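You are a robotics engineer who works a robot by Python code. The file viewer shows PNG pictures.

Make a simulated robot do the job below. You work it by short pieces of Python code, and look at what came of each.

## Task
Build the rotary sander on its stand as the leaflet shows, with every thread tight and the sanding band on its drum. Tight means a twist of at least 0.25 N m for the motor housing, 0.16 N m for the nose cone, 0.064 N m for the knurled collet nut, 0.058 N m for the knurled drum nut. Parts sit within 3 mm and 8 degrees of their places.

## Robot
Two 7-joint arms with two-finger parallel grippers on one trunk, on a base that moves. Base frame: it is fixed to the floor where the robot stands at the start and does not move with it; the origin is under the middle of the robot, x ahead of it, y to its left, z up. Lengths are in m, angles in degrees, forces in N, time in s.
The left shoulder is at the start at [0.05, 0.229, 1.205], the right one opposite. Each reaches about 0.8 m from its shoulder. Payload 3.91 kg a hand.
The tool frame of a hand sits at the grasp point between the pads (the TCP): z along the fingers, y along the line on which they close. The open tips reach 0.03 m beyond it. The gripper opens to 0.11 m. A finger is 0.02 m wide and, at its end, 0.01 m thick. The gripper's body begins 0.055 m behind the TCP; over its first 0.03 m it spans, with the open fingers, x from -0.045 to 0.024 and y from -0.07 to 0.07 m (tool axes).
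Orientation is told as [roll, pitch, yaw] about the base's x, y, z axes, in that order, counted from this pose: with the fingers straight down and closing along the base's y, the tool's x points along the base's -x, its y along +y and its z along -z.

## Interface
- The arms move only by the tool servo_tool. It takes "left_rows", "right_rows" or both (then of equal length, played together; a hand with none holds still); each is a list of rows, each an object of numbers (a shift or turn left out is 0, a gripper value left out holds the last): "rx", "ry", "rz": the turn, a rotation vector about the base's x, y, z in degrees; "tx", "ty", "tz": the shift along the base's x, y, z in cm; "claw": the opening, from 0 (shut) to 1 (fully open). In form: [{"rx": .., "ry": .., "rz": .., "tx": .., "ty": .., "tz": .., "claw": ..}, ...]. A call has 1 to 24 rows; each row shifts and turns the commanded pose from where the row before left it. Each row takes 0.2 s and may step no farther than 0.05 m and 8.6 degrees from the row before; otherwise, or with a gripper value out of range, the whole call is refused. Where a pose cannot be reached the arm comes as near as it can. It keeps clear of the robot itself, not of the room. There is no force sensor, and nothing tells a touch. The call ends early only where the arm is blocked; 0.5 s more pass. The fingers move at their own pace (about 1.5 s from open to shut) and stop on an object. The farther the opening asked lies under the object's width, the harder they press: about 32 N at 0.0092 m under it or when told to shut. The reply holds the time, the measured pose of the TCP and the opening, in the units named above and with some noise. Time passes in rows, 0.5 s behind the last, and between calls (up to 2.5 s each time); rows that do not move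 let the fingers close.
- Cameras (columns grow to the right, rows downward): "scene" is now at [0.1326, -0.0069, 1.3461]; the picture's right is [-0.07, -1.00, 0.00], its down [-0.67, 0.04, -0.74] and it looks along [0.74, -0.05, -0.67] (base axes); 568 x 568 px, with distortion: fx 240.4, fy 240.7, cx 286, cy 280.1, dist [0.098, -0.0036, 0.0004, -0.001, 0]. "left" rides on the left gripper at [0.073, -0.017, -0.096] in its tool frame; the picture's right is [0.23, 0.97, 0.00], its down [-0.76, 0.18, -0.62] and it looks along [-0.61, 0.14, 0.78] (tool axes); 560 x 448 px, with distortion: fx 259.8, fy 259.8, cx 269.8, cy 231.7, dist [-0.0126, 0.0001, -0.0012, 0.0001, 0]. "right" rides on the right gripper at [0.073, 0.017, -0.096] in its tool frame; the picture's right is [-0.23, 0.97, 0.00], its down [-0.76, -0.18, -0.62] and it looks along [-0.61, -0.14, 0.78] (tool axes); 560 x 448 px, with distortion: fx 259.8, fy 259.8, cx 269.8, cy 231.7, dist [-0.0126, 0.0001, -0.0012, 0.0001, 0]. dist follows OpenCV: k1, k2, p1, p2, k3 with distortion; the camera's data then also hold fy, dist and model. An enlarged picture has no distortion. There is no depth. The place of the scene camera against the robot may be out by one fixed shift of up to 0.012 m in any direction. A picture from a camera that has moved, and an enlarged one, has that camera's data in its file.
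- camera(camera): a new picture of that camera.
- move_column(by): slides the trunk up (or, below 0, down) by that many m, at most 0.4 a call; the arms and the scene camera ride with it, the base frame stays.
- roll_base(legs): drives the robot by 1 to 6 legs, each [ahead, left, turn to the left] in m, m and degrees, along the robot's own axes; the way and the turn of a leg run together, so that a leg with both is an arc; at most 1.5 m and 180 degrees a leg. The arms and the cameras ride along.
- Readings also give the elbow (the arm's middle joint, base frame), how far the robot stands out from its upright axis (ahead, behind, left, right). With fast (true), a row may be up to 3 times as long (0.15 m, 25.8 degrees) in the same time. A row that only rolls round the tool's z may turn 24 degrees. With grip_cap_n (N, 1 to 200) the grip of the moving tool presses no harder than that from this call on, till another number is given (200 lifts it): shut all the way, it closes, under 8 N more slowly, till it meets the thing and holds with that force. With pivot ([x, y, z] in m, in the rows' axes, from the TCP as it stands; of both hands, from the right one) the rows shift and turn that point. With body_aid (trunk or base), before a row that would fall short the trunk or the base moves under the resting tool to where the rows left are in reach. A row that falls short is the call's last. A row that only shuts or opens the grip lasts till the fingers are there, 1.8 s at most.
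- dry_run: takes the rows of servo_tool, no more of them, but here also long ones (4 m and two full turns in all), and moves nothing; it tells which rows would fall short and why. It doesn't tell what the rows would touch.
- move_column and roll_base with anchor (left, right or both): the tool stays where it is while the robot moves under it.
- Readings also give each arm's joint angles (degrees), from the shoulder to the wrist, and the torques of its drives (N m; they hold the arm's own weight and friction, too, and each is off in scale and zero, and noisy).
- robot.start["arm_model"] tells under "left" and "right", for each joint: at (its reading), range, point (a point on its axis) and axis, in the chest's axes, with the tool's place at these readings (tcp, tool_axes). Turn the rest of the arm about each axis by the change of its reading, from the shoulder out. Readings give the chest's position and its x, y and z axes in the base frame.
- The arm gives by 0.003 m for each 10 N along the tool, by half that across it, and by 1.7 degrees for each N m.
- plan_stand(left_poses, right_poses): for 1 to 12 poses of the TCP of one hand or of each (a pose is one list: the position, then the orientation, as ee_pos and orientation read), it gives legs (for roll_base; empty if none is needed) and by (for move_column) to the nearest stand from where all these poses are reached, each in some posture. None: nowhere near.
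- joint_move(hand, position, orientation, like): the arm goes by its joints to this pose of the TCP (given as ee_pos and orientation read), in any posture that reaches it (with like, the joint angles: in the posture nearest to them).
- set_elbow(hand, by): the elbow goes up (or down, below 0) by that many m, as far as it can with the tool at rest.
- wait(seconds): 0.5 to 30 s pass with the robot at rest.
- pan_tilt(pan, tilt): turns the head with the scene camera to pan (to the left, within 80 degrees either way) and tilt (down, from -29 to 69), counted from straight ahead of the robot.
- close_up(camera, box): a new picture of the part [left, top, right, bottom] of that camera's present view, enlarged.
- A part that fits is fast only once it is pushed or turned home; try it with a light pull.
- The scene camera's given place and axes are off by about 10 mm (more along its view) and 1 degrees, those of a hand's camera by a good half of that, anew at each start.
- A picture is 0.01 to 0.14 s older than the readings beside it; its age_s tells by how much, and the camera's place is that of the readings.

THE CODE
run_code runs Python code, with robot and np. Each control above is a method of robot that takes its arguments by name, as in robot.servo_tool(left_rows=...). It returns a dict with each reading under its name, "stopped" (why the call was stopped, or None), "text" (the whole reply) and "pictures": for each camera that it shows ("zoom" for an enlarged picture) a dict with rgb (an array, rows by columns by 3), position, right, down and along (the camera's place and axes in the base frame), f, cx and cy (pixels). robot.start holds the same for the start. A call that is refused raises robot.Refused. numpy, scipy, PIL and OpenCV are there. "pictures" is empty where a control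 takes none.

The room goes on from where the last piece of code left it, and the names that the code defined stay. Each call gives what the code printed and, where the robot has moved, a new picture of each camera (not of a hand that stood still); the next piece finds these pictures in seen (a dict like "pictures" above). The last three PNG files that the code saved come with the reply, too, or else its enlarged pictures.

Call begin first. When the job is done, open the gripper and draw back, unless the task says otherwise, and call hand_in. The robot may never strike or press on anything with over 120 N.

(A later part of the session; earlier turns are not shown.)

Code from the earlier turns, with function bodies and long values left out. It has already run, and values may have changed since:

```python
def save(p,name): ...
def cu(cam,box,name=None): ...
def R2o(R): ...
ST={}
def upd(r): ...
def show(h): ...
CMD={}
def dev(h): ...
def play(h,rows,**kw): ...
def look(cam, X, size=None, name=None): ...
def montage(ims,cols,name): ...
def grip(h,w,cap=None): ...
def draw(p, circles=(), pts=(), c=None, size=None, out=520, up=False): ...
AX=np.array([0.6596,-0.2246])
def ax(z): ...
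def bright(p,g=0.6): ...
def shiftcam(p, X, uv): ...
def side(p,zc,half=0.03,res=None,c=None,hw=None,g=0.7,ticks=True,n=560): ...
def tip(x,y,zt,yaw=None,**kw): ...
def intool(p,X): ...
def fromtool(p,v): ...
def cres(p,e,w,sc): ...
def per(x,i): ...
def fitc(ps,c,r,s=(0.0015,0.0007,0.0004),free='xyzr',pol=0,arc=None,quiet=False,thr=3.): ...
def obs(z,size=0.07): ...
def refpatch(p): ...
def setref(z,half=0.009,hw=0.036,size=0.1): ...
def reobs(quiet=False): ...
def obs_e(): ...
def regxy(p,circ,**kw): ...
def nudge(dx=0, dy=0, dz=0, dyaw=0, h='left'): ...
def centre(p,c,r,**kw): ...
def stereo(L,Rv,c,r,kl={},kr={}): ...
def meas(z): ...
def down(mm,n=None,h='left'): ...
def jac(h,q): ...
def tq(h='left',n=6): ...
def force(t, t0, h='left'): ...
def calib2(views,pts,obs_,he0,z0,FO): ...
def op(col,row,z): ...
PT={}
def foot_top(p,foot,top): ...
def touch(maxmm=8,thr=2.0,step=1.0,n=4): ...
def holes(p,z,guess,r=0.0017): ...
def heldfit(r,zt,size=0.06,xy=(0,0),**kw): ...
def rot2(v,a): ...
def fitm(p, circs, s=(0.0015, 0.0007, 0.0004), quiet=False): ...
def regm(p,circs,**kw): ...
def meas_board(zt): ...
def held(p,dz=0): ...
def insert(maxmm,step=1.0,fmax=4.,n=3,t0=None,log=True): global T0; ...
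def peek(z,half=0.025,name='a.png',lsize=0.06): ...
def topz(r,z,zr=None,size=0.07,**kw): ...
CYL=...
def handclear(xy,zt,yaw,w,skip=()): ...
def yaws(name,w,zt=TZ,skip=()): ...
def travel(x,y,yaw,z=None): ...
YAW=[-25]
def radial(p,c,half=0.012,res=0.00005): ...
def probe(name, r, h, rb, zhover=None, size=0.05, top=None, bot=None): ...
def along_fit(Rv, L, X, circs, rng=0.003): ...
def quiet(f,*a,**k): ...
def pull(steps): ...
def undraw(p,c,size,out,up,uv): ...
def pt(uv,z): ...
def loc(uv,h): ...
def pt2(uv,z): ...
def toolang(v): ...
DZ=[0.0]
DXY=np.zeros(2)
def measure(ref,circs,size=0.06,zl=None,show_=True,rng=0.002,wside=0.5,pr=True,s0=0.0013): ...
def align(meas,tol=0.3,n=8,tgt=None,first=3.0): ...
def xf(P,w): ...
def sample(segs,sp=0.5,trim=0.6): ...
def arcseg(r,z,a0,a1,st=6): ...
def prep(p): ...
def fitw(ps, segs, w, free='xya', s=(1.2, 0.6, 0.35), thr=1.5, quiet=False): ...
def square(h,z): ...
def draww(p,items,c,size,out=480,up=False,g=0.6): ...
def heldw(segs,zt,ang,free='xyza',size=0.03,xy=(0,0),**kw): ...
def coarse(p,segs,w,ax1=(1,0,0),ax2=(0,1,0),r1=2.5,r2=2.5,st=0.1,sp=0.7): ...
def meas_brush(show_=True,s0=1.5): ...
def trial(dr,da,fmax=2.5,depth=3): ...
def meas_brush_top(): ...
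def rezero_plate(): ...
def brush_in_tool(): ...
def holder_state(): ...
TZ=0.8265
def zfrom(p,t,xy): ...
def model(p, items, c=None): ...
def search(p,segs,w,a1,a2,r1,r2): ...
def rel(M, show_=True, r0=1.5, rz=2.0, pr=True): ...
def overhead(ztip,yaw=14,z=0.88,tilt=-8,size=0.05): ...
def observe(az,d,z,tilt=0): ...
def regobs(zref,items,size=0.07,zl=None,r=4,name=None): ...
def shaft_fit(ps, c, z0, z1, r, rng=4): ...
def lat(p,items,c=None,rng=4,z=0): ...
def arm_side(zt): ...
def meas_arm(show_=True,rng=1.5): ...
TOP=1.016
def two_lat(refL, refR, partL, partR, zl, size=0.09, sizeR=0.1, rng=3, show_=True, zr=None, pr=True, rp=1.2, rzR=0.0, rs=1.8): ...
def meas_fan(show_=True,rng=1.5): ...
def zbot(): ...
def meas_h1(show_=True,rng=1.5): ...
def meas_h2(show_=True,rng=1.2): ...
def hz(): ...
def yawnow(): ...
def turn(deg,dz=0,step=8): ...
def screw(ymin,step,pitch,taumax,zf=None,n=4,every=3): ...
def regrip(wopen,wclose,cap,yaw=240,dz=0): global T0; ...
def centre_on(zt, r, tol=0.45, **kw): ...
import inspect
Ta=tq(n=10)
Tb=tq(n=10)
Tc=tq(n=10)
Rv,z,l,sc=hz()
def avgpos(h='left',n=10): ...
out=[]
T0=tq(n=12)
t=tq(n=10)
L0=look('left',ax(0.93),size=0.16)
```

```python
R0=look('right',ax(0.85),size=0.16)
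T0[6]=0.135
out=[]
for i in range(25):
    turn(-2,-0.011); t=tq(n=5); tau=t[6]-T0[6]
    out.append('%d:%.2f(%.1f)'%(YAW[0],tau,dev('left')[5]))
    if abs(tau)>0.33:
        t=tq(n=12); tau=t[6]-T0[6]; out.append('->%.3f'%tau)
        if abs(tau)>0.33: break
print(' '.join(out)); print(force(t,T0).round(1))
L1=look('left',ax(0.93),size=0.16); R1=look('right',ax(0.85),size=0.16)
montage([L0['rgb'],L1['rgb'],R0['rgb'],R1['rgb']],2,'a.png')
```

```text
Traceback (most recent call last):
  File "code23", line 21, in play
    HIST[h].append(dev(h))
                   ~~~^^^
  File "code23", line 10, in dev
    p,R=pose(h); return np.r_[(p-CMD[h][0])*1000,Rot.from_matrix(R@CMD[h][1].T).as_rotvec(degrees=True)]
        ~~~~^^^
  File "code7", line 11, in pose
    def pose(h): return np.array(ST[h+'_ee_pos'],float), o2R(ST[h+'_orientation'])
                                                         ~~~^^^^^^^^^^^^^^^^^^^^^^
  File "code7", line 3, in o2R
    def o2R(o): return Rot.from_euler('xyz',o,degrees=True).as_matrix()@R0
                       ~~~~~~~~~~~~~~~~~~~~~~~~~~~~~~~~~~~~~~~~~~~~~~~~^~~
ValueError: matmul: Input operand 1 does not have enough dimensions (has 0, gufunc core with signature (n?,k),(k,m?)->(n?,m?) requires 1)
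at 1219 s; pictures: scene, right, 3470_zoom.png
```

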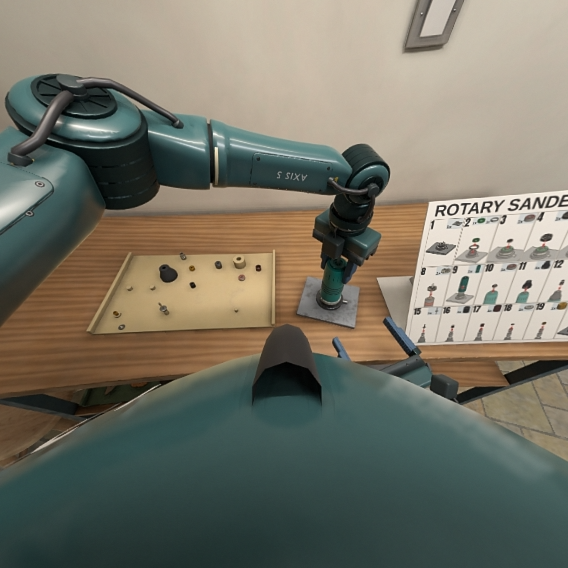

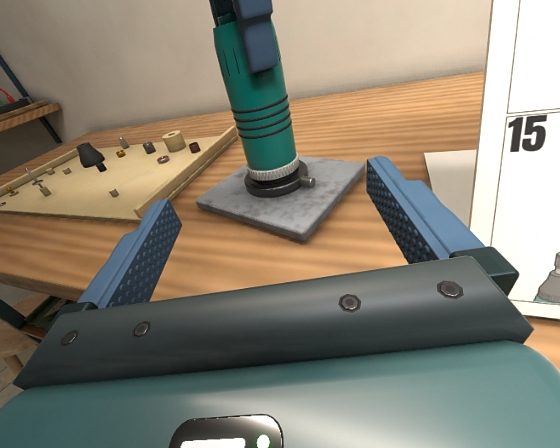

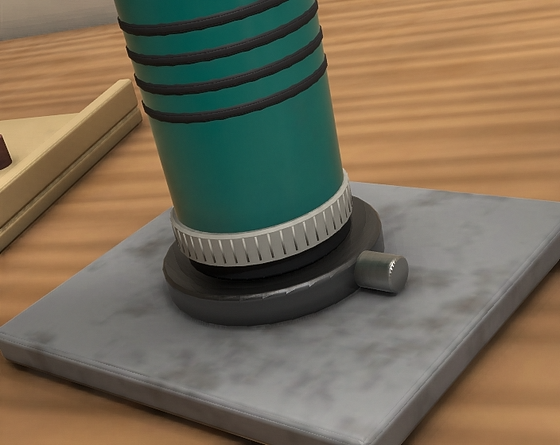

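```python
Rref=R0; R0=np.diag([-1.,1,-1]); YAW[0]-=2
import types
used=set()
def names(co):
    s=set(co.co_names)
    for k in co.co_consts:
        if isinstance(k,types.CodeType): s|=names(k)
    return s
for k,v in list(globals().items()):
    if isinstance(v,types.FunctionType) and v.__globals__ is globals(): used|=names(v.__code__)
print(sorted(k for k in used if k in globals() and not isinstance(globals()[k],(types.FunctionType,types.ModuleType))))
print(R2o(CMD['left'][1]),YAW,dev('left').round(1))
out=[]
for i in range(25):
    t=tq(n=5); tau=t[6]-T0[6]
    out.append('%d:%.2f(%.1f)'%(YAW[0],tau,dev('left')[5]))
    if abs(tau)>0.33:
        t=tq(n=12); tau=t[6]-T0[6]; out.append('->%.3f'%tau)
        if abs(tau)>0.33: break
    turn(-2,-0.011)
print(' '.join(out)); print(force(t,T0).round(1))
La=look('left',ax(0.93),size=0.16); Ra=look('right',ax(0.85),size=0.16)
montage([L0['rgb'],La['rgb'],Rref['rgb'],Ra['rgb']],2,'a.png')
```

```text
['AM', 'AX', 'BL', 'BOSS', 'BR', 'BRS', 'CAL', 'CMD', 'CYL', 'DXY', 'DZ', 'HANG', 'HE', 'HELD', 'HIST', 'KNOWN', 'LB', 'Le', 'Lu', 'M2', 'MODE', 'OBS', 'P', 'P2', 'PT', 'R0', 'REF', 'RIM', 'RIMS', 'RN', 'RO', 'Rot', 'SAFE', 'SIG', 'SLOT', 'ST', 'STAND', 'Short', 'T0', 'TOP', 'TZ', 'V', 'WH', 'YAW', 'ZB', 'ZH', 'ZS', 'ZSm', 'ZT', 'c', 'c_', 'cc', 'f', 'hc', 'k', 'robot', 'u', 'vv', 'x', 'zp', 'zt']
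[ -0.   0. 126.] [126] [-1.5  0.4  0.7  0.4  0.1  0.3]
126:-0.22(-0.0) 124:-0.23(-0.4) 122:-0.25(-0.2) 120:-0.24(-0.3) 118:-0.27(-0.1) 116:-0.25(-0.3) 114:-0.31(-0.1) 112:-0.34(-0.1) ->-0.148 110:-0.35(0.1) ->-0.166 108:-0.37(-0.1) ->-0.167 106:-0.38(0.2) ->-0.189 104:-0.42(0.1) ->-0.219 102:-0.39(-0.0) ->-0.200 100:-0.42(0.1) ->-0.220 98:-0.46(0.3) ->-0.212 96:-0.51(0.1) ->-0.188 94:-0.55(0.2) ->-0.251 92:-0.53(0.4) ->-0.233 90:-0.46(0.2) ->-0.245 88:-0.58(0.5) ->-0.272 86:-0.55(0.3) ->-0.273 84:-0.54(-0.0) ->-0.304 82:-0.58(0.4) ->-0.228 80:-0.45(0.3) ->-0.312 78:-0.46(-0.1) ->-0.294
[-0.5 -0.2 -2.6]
at 1333 s; pictures: scene, left, a.png
```

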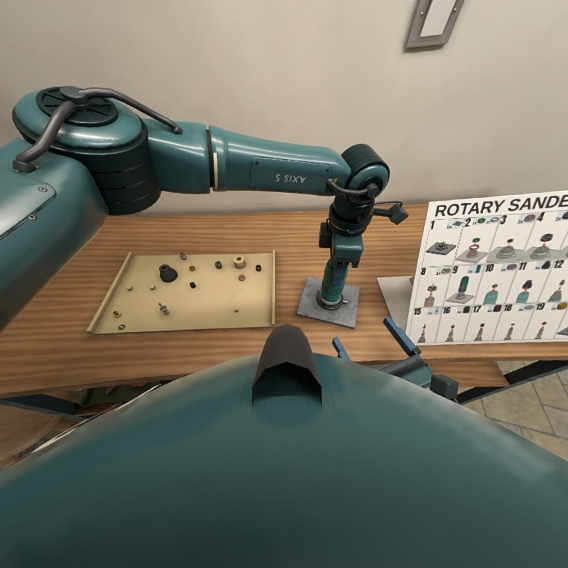

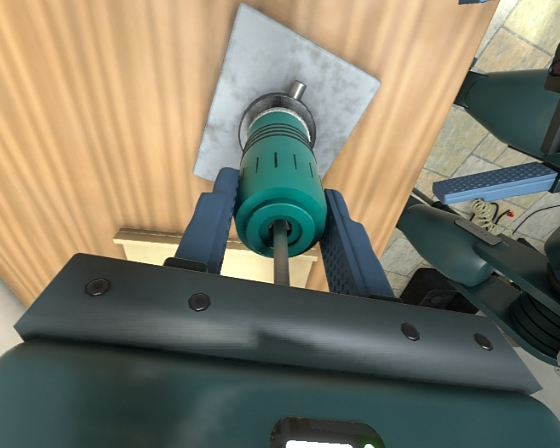

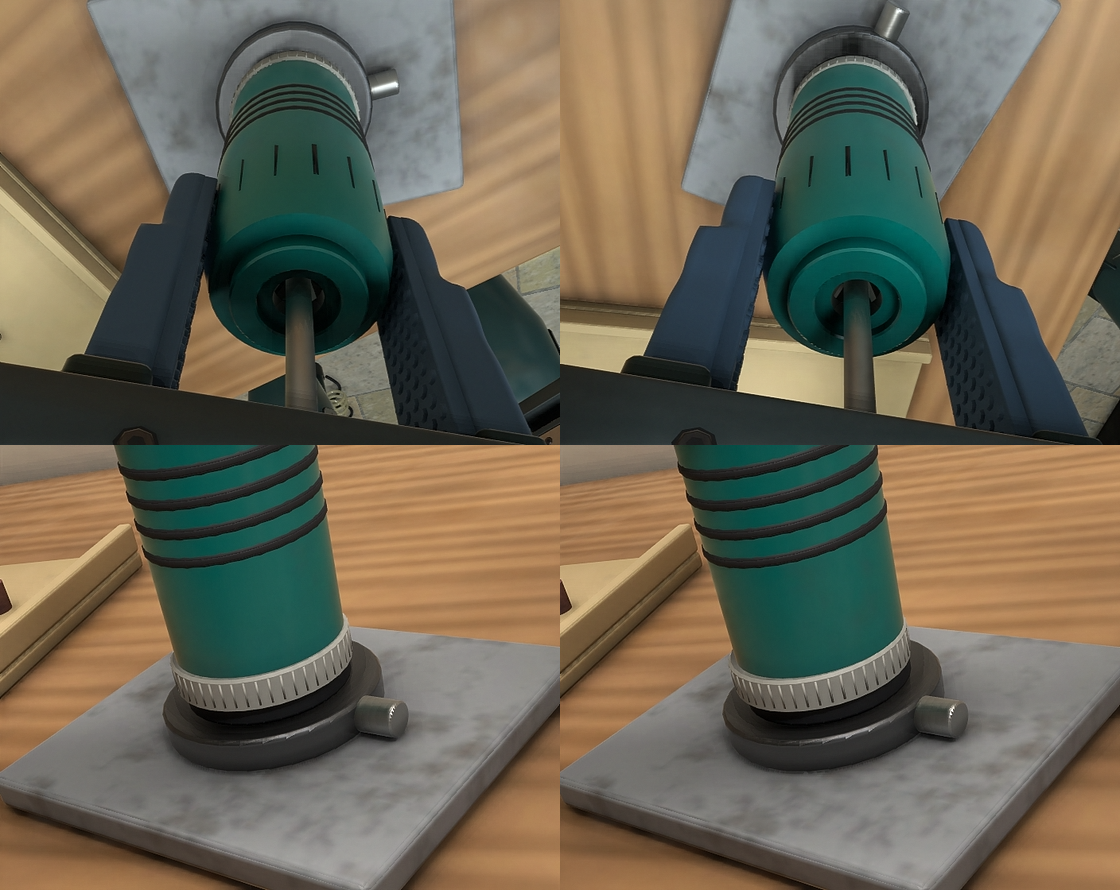

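```python
grip('left',0.075); print((tq(n=8)-T0)[6].round(3))
SAFE=1.045; print('TOP',TOP)
play('left',[dict(tz=2.2)]*5); show('left')
Rv,z,l,sc=hz(); print(z,l,sc)
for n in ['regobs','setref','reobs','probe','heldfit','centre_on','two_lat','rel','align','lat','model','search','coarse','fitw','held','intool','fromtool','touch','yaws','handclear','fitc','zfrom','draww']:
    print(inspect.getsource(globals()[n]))
```

```text
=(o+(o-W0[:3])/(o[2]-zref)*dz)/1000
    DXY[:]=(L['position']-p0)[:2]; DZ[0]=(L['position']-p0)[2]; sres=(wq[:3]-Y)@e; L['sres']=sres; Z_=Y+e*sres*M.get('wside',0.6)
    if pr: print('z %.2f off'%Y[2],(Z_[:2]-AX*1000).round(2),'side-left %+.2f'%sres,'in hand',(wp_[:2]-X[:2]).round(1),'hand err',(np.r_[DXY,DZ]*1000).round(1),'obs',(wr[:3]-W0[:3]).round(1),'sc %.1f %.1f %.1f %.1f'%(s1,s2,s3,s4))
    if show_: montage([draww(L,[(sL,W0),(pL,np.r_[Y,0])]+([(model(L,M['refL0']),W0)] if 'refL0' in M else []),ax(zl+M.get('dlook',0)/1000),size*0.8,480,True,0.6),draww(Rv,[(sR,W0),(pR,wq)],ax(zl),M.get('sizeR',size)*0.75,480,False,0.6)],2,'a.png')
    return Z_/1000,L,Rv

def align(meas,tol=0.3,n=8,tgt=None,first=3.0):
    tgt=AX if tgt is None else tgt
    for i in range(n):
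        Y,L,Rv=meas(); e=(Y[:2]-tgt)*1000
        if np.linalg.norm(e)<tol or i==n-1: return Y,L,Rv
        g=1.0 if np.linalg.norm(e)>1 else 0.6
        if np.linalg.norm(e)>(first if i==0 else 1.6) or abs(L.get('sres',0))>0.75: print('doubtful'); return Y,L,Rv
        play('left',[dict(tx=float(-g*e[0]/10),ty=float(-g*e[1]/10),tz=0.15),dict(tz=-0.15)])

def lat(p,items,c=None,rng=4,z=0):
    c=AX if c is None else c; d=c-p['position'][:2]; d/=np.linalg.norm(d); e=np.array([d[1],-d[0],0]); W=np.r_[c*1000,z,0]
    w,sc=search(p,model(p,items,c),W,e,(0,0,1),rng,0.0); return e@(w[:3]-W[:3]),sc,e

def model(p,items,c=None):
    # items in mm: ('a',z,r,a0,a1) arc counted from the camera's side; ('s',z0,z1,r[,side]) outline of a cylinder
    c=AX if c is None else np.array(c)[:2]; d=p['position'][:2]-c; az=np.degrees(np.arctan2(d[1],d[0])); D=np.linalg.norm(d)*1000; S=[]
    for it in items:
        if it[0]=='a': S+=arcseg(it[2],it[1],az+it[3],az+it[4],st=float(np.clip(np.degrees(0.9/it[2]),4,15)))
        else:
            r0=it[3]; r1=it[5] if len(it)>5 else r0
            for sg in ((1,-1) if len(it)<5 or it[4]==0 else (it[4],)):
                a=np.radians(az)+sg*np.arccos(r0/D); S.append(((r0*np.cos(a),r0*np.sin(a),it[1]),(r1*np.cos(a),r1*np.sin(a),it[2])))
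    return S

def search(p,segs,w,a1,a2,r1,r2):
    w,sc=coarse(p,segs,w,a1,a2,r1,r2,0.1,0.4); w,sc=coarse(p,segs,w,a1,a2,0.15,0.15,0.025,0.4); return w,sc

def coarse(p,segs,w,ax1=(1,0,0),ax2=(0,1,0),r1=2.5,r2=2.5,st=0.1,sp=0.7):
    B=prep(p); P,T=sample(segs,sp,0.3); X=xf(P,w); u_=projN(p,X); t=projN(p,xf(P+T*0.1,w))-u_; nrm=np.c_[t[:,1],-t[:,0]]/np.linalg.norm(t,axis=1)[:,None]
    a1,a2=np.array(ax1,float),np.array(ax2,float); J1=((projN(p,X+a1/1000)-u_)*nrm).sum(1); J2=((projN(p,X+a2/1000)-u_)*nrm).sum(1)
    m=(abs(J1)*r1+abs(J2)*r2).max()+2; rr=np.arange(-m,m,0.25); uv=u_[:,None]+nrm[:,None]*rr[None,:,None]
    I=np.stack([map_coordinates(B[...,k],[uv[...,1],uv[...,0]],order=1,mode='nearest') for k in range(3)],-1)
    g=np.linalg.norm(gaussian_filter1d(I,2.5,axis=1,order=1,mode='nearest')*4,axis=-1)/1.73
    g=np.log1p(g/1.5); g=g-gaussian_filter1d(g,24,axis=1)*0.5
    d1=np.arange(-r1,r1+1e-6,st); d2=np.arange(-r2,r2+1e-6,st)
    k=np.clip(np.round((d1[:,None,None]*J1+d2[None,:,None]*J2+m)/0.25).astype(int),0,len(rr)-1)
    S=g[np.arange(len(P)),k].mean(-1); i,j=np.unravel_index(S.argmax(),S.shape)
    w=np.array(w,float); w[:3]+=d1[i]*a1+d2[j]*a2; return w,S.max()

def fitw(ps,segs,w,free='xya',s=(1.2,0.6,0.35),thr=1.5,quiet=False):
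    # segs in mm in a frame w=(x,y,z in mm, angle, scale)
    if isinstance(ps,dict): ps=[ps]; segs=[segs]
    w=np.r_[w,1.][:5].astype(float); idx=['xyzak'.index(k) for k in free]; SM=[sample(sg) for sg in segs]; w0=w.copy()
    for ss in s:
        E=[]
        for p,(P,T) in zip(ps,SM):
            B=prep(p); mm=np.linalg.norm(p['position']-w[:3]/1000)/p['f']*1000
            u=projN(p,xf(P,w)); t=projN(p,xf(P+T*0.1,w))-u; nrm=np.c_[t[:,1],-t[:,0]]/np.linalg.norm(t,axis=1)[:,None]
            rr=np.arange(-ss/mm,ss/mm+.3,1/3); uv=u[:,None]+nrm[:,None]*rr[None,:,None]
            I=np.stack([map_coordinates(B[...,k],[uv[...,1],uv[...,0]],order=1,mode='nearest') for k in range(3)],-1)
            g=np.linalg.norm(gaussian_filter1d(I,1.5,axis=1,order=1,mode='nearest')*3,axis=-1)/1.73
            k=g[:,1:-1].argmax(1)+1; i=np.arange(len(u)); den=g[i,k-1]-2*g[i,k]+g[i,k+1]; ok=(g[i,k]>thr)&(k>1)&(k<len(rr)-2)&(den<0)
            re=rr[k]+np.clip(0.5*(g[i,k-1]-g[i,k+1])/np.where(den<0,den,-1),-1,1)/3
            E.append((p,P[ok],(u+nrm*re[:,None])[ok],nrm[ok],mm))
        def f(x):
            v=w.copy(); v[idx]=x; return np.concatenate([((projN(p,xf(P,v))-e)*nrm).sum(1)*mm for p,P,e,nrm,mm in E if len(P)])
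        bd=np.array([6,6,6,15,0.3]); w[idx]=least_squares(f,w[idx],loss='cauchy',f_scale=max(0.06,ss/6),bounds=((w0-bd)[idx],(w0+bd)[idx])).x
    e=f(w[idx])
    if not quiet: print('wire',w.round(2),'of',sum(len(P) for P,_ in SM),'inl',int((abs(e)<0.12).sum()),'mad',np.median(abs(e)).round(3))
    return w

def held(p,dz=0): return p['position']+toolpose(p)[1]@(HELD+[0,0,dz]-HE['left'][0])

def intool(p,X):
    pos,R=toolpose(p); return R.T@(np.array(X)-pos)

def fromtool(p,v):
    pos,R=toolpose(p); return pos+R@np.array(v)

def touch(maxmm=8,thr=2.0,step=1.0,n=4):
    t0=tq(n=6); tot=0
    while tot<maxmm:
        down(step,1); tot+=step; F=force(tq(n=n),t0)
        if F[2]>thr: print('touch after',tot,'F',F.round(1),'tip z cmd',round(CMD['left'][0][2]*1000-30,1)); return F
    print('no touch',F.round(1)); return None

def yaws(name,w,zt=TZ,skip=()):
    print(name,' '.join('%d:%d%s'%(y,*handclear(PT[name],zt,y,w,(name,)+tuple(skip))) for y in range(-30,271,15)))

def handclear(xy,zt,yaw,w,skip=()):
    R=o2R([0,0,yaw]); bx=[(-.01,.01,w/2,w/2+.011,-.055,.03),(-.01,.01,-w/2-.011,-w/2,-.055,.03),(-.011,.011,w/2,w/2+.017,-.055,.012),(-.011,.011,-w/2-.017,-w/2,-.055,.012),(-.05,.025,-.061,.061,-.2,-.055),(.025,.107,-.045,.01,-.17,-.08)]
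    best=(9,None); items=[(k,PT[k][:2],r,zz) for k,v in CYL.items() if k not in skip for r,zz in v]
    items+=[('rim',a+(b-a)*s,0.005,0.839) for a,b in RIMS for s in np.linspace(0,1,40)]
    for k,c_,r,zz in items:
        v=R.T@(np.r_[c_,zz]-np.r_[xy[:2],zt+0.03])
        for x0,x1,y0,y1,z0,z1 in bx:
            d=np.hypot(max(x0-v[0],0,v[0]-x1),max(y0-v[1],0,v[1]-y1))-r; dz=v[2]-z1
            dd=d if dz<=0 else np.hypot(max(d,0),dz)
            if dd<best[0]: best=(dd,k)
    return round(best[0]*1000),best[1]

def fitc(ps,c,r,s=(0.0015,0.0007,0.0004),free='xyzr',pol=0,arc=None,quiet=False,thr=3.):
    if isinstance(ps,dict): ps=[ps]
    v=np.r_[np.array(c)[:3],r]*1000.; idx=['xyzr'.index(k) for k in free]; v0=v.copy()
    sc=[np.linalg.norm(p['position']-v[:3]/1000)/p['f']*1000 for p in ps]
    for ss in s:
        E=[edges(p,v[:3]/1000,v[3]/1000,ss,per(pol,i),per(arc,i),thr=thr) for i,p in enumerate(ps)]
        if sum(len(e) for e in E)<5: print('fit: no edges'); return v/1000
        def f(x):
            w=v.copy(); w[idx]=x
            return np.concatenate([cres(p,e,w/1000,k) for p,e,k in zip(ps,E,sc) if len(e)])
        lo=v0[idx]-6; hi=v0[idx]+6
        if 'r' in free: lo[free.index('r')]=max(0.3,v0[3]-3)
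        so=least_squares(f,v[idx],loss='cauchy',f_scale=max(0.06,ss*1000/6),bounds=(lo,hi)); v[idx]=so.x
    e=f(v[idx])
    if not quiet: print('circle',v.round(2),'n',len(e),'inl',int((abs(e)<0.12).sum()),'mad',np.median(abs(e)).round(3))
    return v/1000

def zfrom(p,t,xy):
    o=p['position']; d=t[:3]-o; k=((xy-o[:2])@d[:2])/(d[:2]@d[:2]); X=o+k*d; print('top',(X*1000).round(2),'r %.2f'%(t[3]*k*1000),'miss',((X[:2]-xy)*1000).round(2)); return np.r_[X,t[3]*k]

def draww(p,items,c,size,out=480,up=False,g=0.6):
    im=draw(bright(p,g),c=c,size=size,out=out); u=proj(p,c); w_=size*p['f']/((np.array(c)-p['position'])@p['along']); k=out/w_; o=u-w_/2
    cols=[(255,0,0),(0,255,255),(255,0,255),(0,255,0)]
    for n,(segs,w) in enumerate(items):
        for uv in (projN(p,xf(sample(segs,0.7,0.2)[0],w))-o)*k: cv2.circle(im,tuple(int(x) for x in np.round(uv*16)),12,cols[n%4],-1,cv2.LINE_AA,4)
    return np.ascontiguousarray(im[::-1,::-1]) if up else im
at 1338 s; pictures: scene, right, left, 3852_zoom.png
```

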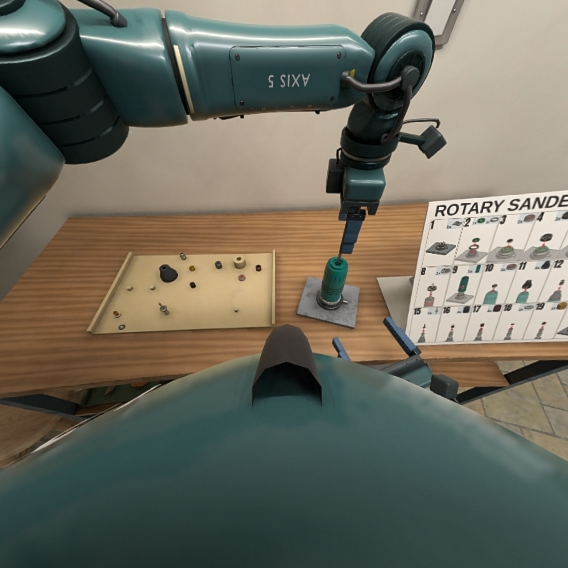

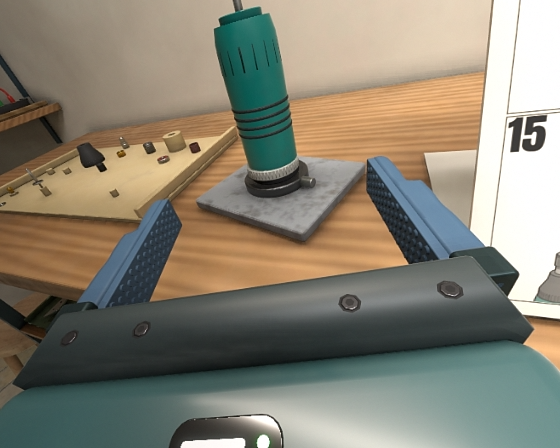

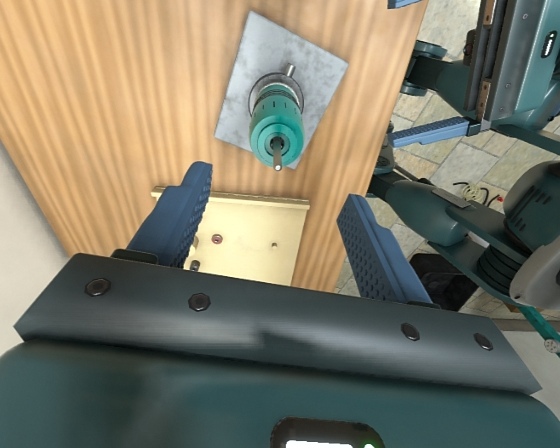

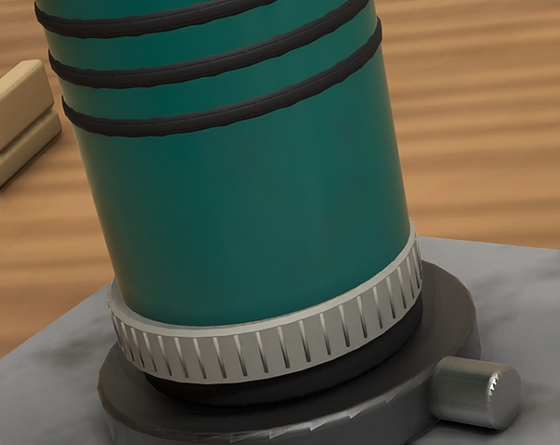

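```python
print([k for k in ST]); print({k:ST[k] for k in ST if 'head' in k or 'pan' in k or 'chest' in k})
import os,glob
print(sorted(glob.glob('*.png'))[-40:])
```

```text
['stopped', 't', 'left_ee_pos', 'left_orientation', 'left_gripper_width', 'left_joint angles', 'left_joint torques', 'left_elbow', 'right_ee_pos', 'right_orientation', 'right_gripper_width', 'right_joint angles', 'right_joint torques', 'right_elbow', 'trunk travel left (down, up)', 'robot x, y, heading', 'stands out', 'chest position', 'chest axes', 'head pan, tilt', 'arm_model', 'right hand out of reach, approached as far as the arm can', "right joints allow a turn about the tool's z of", "left joints allow a turn about the tool's z of"]
{'robot x, y, heading': [0.2429, -0.0596, -8.1], 'chest position': [0.2382, -0.0597, 1.2108], 'chest axes': [[0.9903, -0.1386, 0.0001], [0.1386, 0.9903, 0.0], [-0.0001, 0.0, 1.0]], 'head pan, tilt': [0.0, 51.9]}
['a.png', 'b.png', 'c.png']
at 1338 s; pictures: none, as the robot has not moved
```

```python
r=upd(robot.pan_tilt(pan=-42,tilt=45)); s_=robot.camera(camera='scene')['pictures']['scene']; save(s_,'a.png')
```

```text
at 1340 s; pictures: scene, a.png
```

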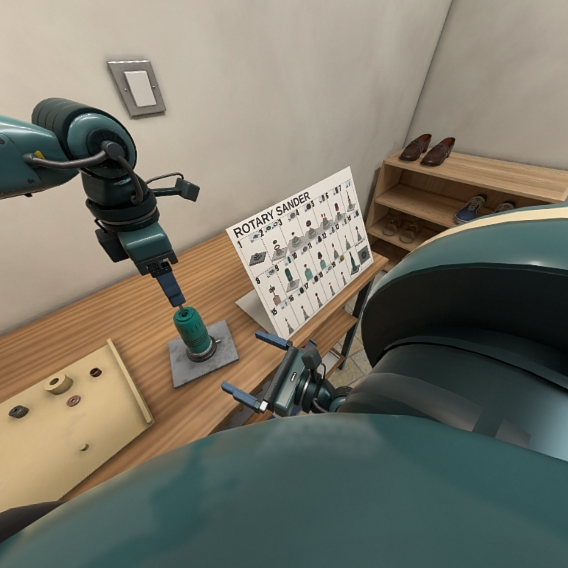

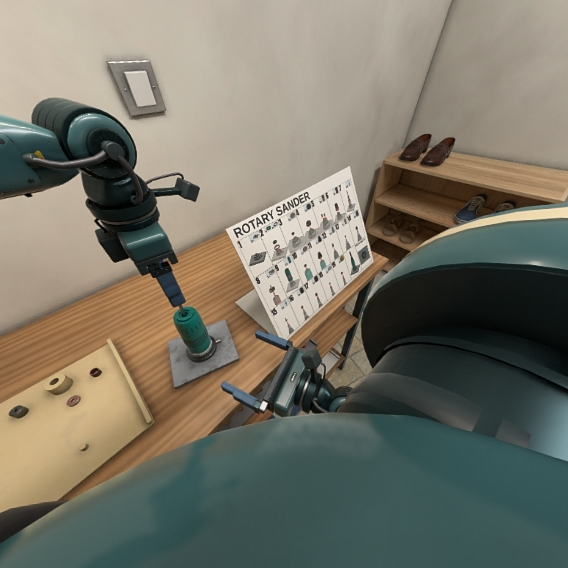

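```python
r=upd(robot.pan_tilt(pan=-10,tilt=52)); s_=robot.camera(camera='scene')['pictures']['scene']
ims=[cu('scene',b)['rgb'] for b in [(375,255,468,348),(440,240,533,333),(475,225,568,318)]]
for im,nm in zip(ims,'abc'): save(im,nm+'.png')
```

```text
at 1341 s; pictures: scene, a.png, b.png, c.png
```

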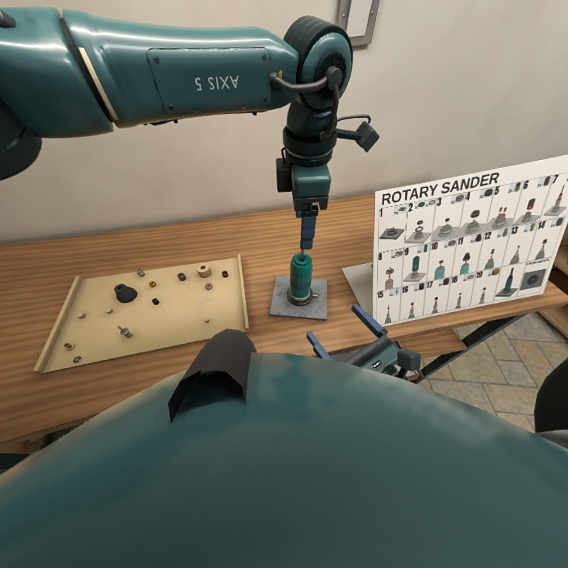

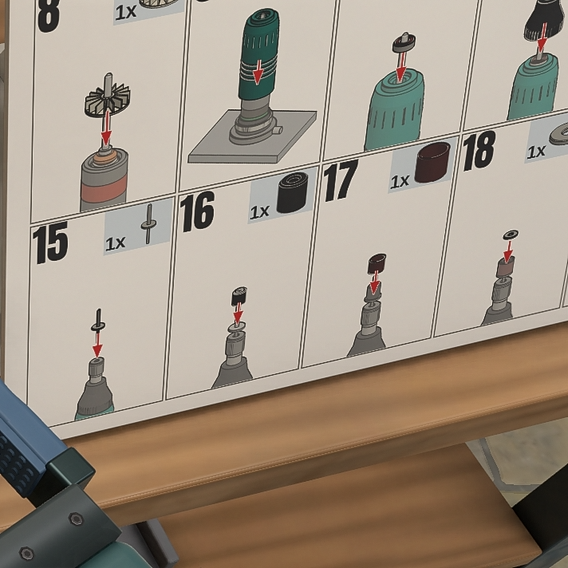

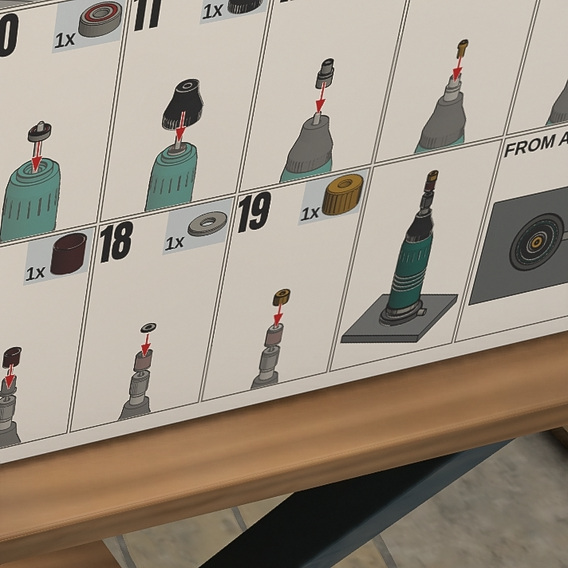

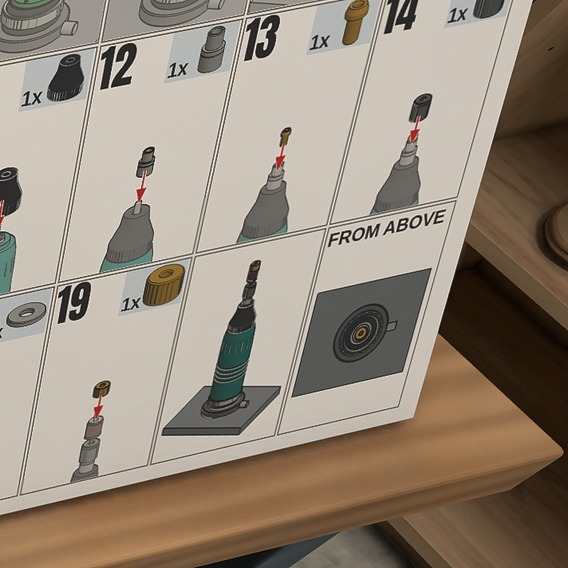

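```python
upd(robot.pan_tilt(pan=0,tilt=52))
grip('right',0.07)
observe(196,0.145,0.935)
observe(206,0.15,0.985)
Rv=obs(0.985,0.11); save(side(Rv,0.985,0.04),'a.png')
La=look('left',ax(0.985),size=0.08); save(bright(La),'b.png')
```

```text
right [0.5206, -0.2642, 0.9349] [-10.8, 89.7, -175.2] w 0.0701 q [-38.4, 43.4, -23.7, 131.5, -105.1, -23.1, -58.2] t 1344.2
clear [0.038 0.069 0.097]
right [0.5255, -0.2917, 0.9846] [-18.2, 89.7, -172.3] w 0.0701 q [-41.7, 63.5, -13.6, 137.6, -103.7, -23.4, -42.6] t 1345.3
clear [0.034 0.119 0.101]
at 1345 s; pictures: scene, right, a.png, b.png
```

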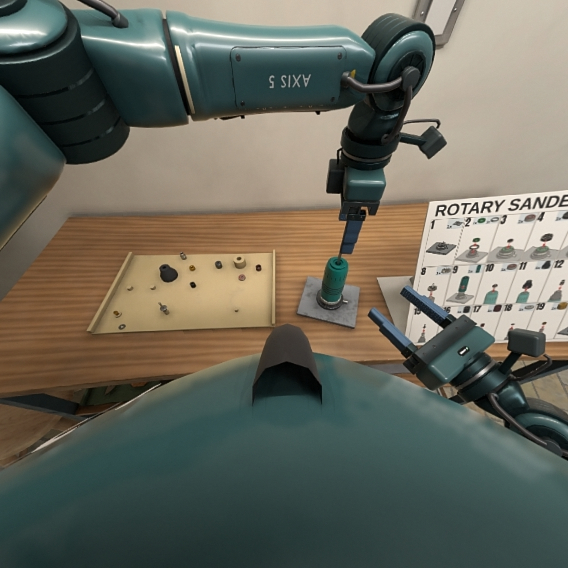

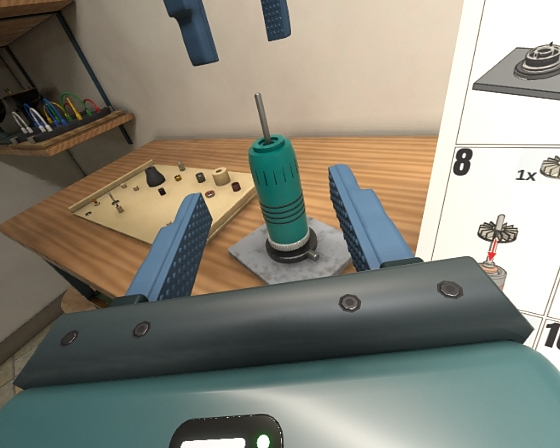

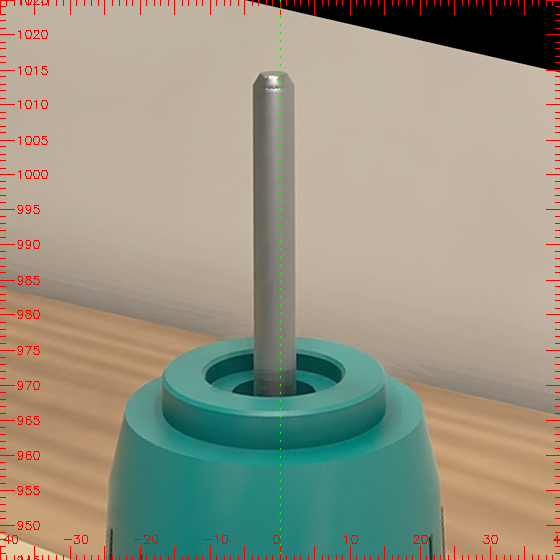

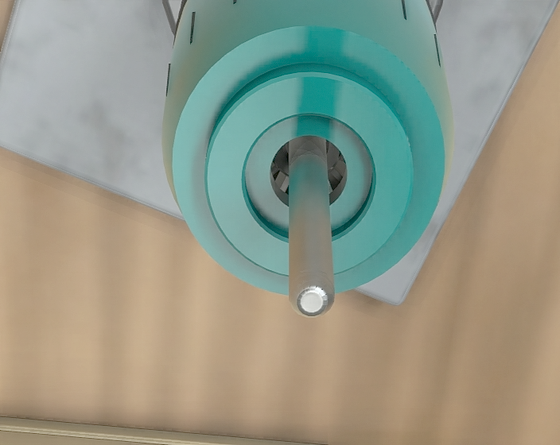

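```python
Rv=regobs(971,[('a',0,9.95,-130,130),('a',0,15.5,-130,130),('s',10,40,2.95)],size=0.09,zl=985,r=3,name='a.png')
yaws('bearA',0.034)
print(PT['bearA'],{k:v for k,v in CYL.items()})
```

```text
observer shift [-0.43  0.73  0.92] sc 1.58
bearA -30:12armbase -15:16band 0:9band 15:9band 30:10band 45:6armbase 60:-3armbase 75:-6armbase 90:-4armbase 105:-6armbase 120:-4armbase 135:4armbase 150:12armbase 165:16band 180:9band 195:9band 210:10band 225:6armbase 240:-3armbase 255:-6armbase 270:-4armbase
[ 0.7665 -0.0087  0.8325] {'bearA': [(0.0095, 0.833)], 'cnut': [(0.009, 0.844)], 'dnut': [(0.0075, 0.836)], 'drum': [(0.006, 0.84)], 'cone': [(0.022, 0.845), (0.014, 0.865)], 'mandrel': [(0.008, 0.855), (0.002, 0.874)], 'collet': [(0.007, 0.84)], 'washer': [(0.007, 0.828)], 'band': [(0.008, 0.842)], 'nose': [(0.007, 0.847)], 'armbase': [(0.017, 0.85)], 'peg1': [(0.006, 0.836)], 'peg2': [(0.006, 0.836)], 'peg3': [(0.006, 0.837)]}
at 1345 s; pictures: a.png
```

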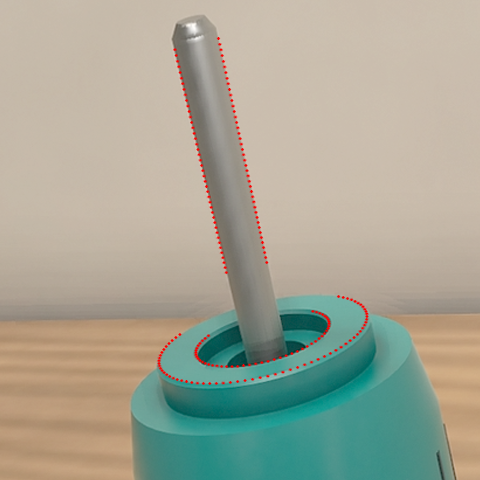

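```python
DXY[:]=0; DZ[0]=0.001
grip('left',0.032,cap=200)
x,y=PT['bearA'][:2]; travel(x,y,165); tip(x,y,0.87); show('left'); print(dev('left').round(1))
V=look('left',np.r_[x,y,0.832],size=0.07)
f=fitc(V,np.r_[x,y,0.8327],0.00723,free='xy',s=(0.003,0.001,0.0005)); print(f)
save(draw(bright(V),[f],c=f[:3],size=0.05,up=True),'a.png')
```

```text
left [0.765, -0.0092, 0.9002] [-0.1, -0.1, 164.5] w 0.0318 q [90.5, 24.3, -113.4, 80.4, -85.3, 67.4, 47.5] t 1351.7
[-1.5 -0.5  0.2  0.1  0.1 -0.5]
circle [766.35  -7.36 832.7    7.23] n 73 inl 29 mad 0.169
[ 0.7663 -0.0074  0.8327  0.0072]
at 1352 s; pictures: scene, right, left, a.png
```

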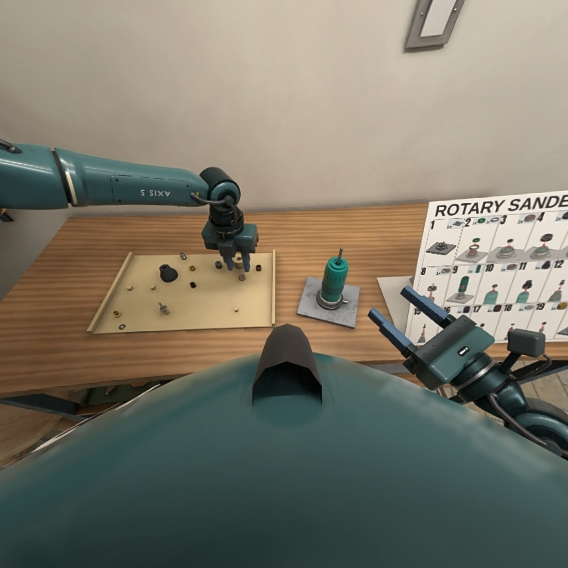

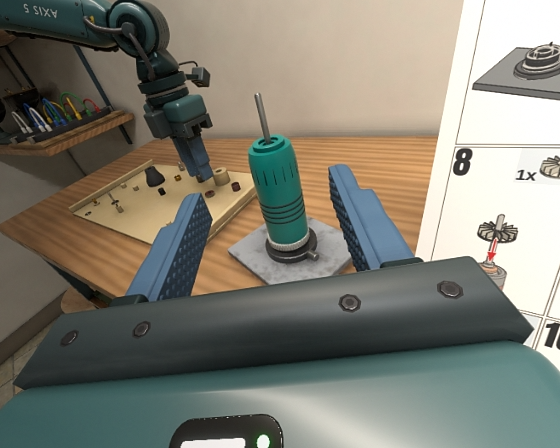

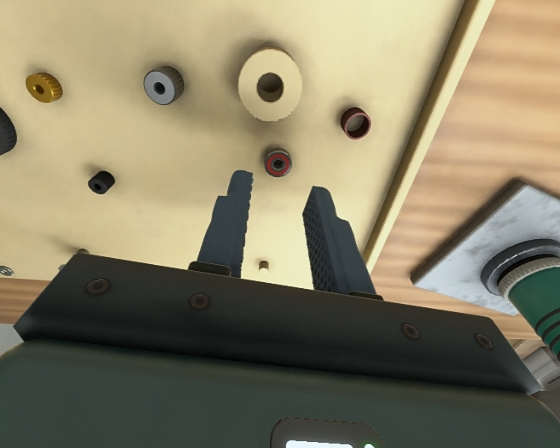

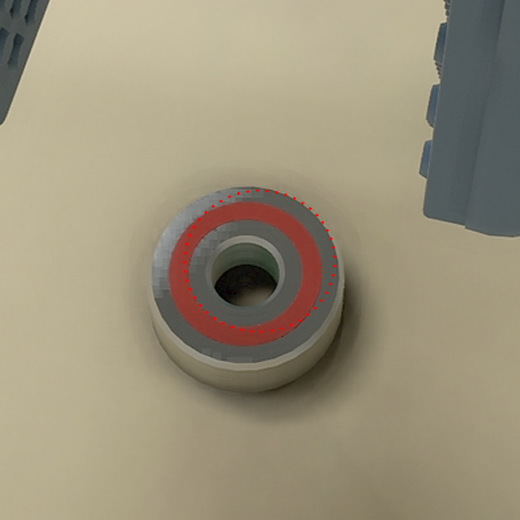

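```python
def find(V,xy,z,items,rng=3.5,name=None,size=0.04,rz=0):
    W=np.r_[np.array(xy[:2])*1000,z,0]; S=model(V,items,xy); w,sc=search(V,S,W,(1,0,0),(0,1,0),rng,rng)
    print('found',w[:3].round(2),'sc %.2f'%sc)
    if name: save(draww(V,[(S,w)],w[:3]/1000,size,480,True),name)
    return w
BEAR=[('a',0,7.23,-180,180),('a',0,5.4,-180,180),('a',0,3.8,-180,180)]
w=find(V,(x,y),832.7,BEAR)
PT['bearA'][:2]=w[:2]/1000; x,y=w[:2]/1000
tip(x,y,TZ+0.004); F=touch(thr=1.5); zc=CMD['left'][0][2]-0.03+F[2]*0.00042
V=look('left',np.r_[x,y,TZ+0.003],size=0.05); zt=fromtool(V,[0,0,0.03])[2]
w=find(V,(x,y),zt*1000+6.2,BEAR,name='a.png'); print(zc,intool(V,w[:3]/1000)*1000)
```

```text
found [767.58  -8.74 832.7 ] sc 1.36
touch after 4.0 F [0.2 0.2 1.8] tip z cmd 826.5
found [768.7   -8.42 832.7 ] sc 1.79
0.8272720054595102 [ 1.0176 -0.6191 23.799 ]
at 1361 s; pictures: scene, left, a.png
```

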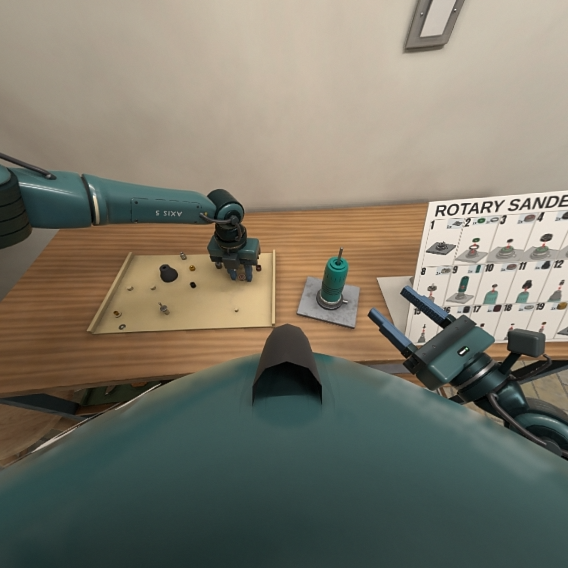

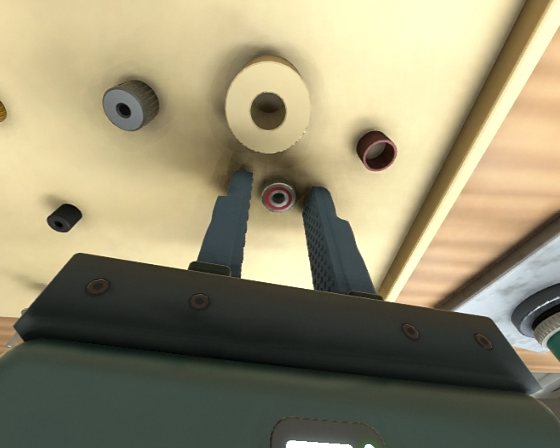

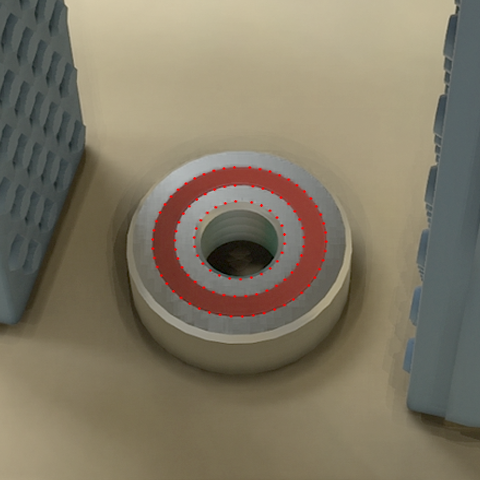

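```python
x,y=w[:2]/1000; tip(x,y,zc+0.002); print(grip('left',0.012,cap=12))
play('left',[dict(tz=1.0)]*3)
p_,f,v=heldfit(0.00723,0.0258,size=0.045,s=(0.0009,0.0005))
save(draw(bright(p_),[f],c=f[:3],size=0.04,up=True),'a.png')
```

```text
0.0179
circle [769.    -8.3  863.33   7.23] n 90 inl 88 mad 0.019
in tool [ 0.27 -0.19 25.94] w 0.0179
at 1365 s; pictures: scene, left, a.png
```

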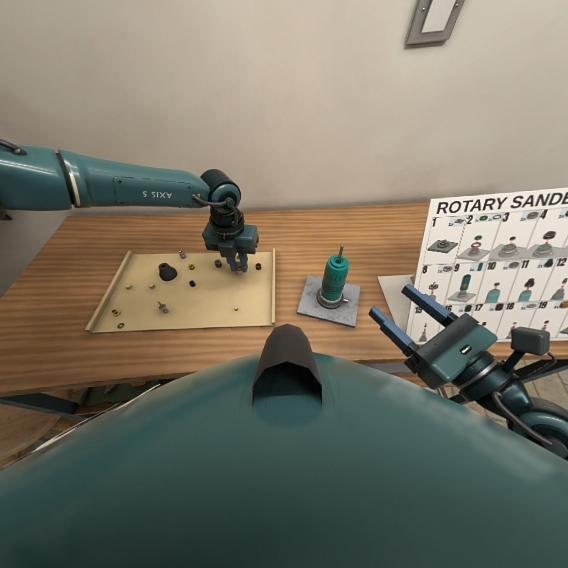

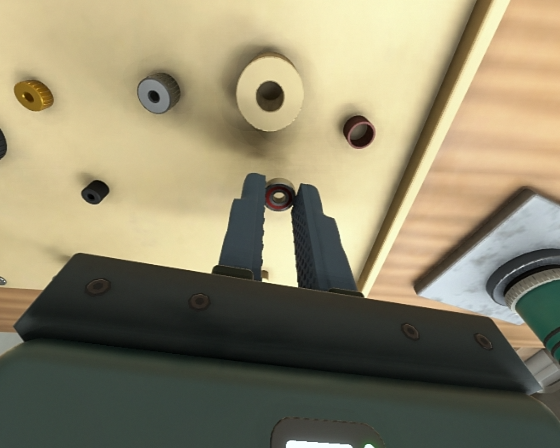

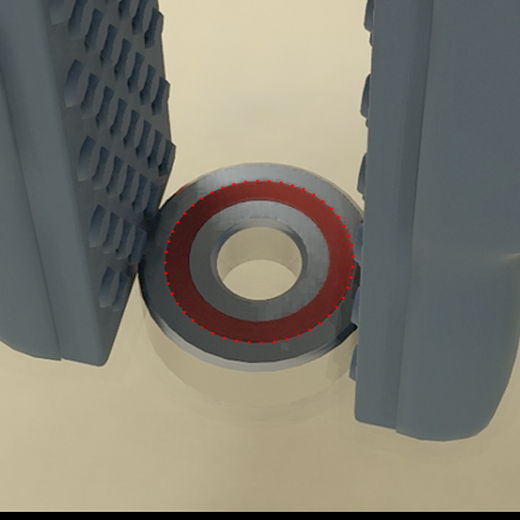

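```python
HELD=v.copy()
travel(AX[0],AX[1],26); tip(AX[0],AX[1],1.026); show('left'); print(dev('left').round(1)); show('right')
Rv=regobs(971,[('a',0,9.95,-130,130),('a',0,15.5,-130,130),('s',10,40,2.95)],size=0.09,zl=985,r=3)
peek(1.015,0.02,lsize=0.06)
```

```text
left [0.6562, -0.2244, 1.0557] [0.0, 0.0, 25.3] w 0.0179 q [99.3, -4.7, -94.3, 73.4, -79.7, 87.8, -69.1] t 1373.0
[-3.4  0.2 -0.3  0.   0.  -0.7]
right [0.5253, -0.2915, 0.9847] [-11.7, 89.7, -166.1] w 0.0701 q [-42.6, 63.7, -12.4, 138.5, -102.3, -23.0, -43.7] t 1373.0
observer shift [ 0.13 -0.21 -0.08] sc 1.60
at 1373 s; pictures: scene, left, a.png
```

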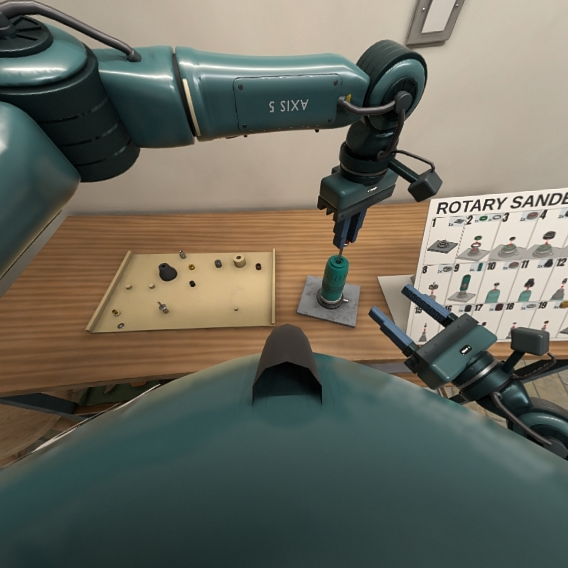

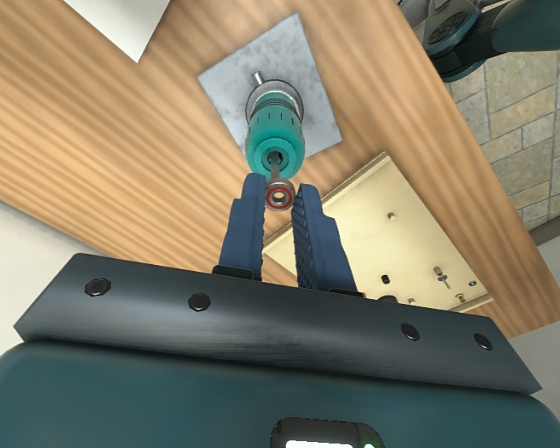

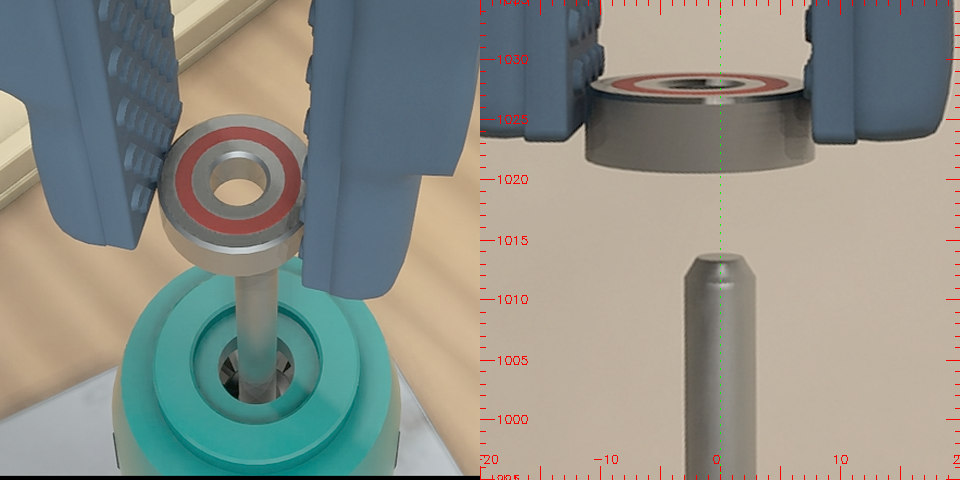

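```python
MB=dict(zref=971,refL=[('a',0,9.95,-150,150),('a',0,15.5,-120,120),('a',0,16,-60,60)][:2],refR=[('a',0,9.95,-130,130),('a',0,15.5,-130,130),('s',10,40,2.95)],
        partL=[('a',0,7.23,-180,180),('a',0,5.4,-180,180)],partR=[('a',-6.2,9.45,-70,70),('a',0,7.23,-180,180),('s',-5.8,-4.3,9.45)],size=0.075,sizeR=0.11)
DXY[:]=[-0.002,0.001]; DZ[0]=-0.002
Y,L,Rv=rel(MB,r0=3,rz=2.5)
```

```text
z 1028.38 off [-2.86  0.14] side-left -0.27 in hand [-0.  0.] hand err [-2.6  0.3 -1.7] obs [ 0.  0. -0.] sc 1.3 1.6 1.8 1.7
at 1373 s; pictures: a.png
```

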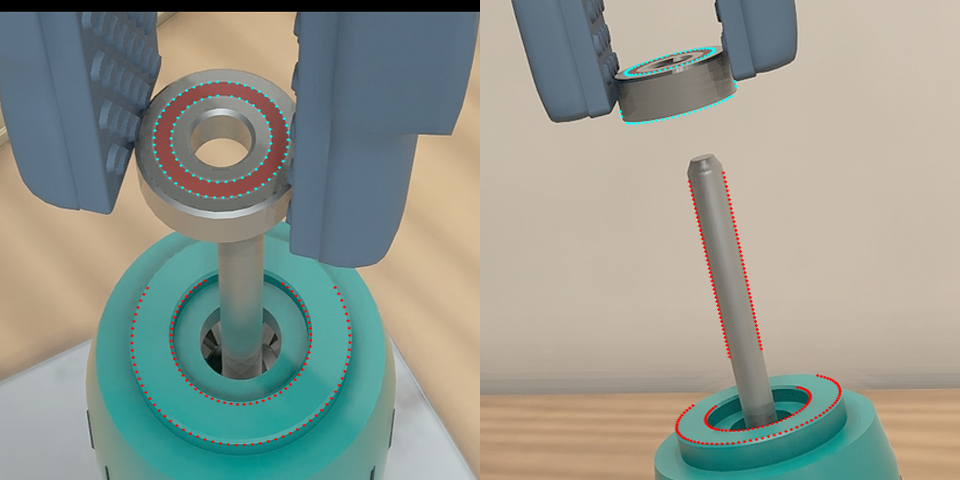

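```python
play('left',[dict(tx=0.286,ty=-0.014,tz=-0.3),dict(tz=-0.3)])
Y,L,Rv=align(lambda:rel(MB,r0=1.5,rz=1.5),tol=0.35,n=4)
print(dev('left').round(1))
```

```text
z 1022.78 off [0.1  0.24] side-left -0.23 in hand [-0.  0.] hand err [-2.5  0.5 -1.3] obs [ 0. -0. -0.] sc 1.3 1.6 1.8 1.8
[-2.7  1.2  1.   0.   0.  -0.6]
at 1374 s; pictures: scene, left, a.png
```

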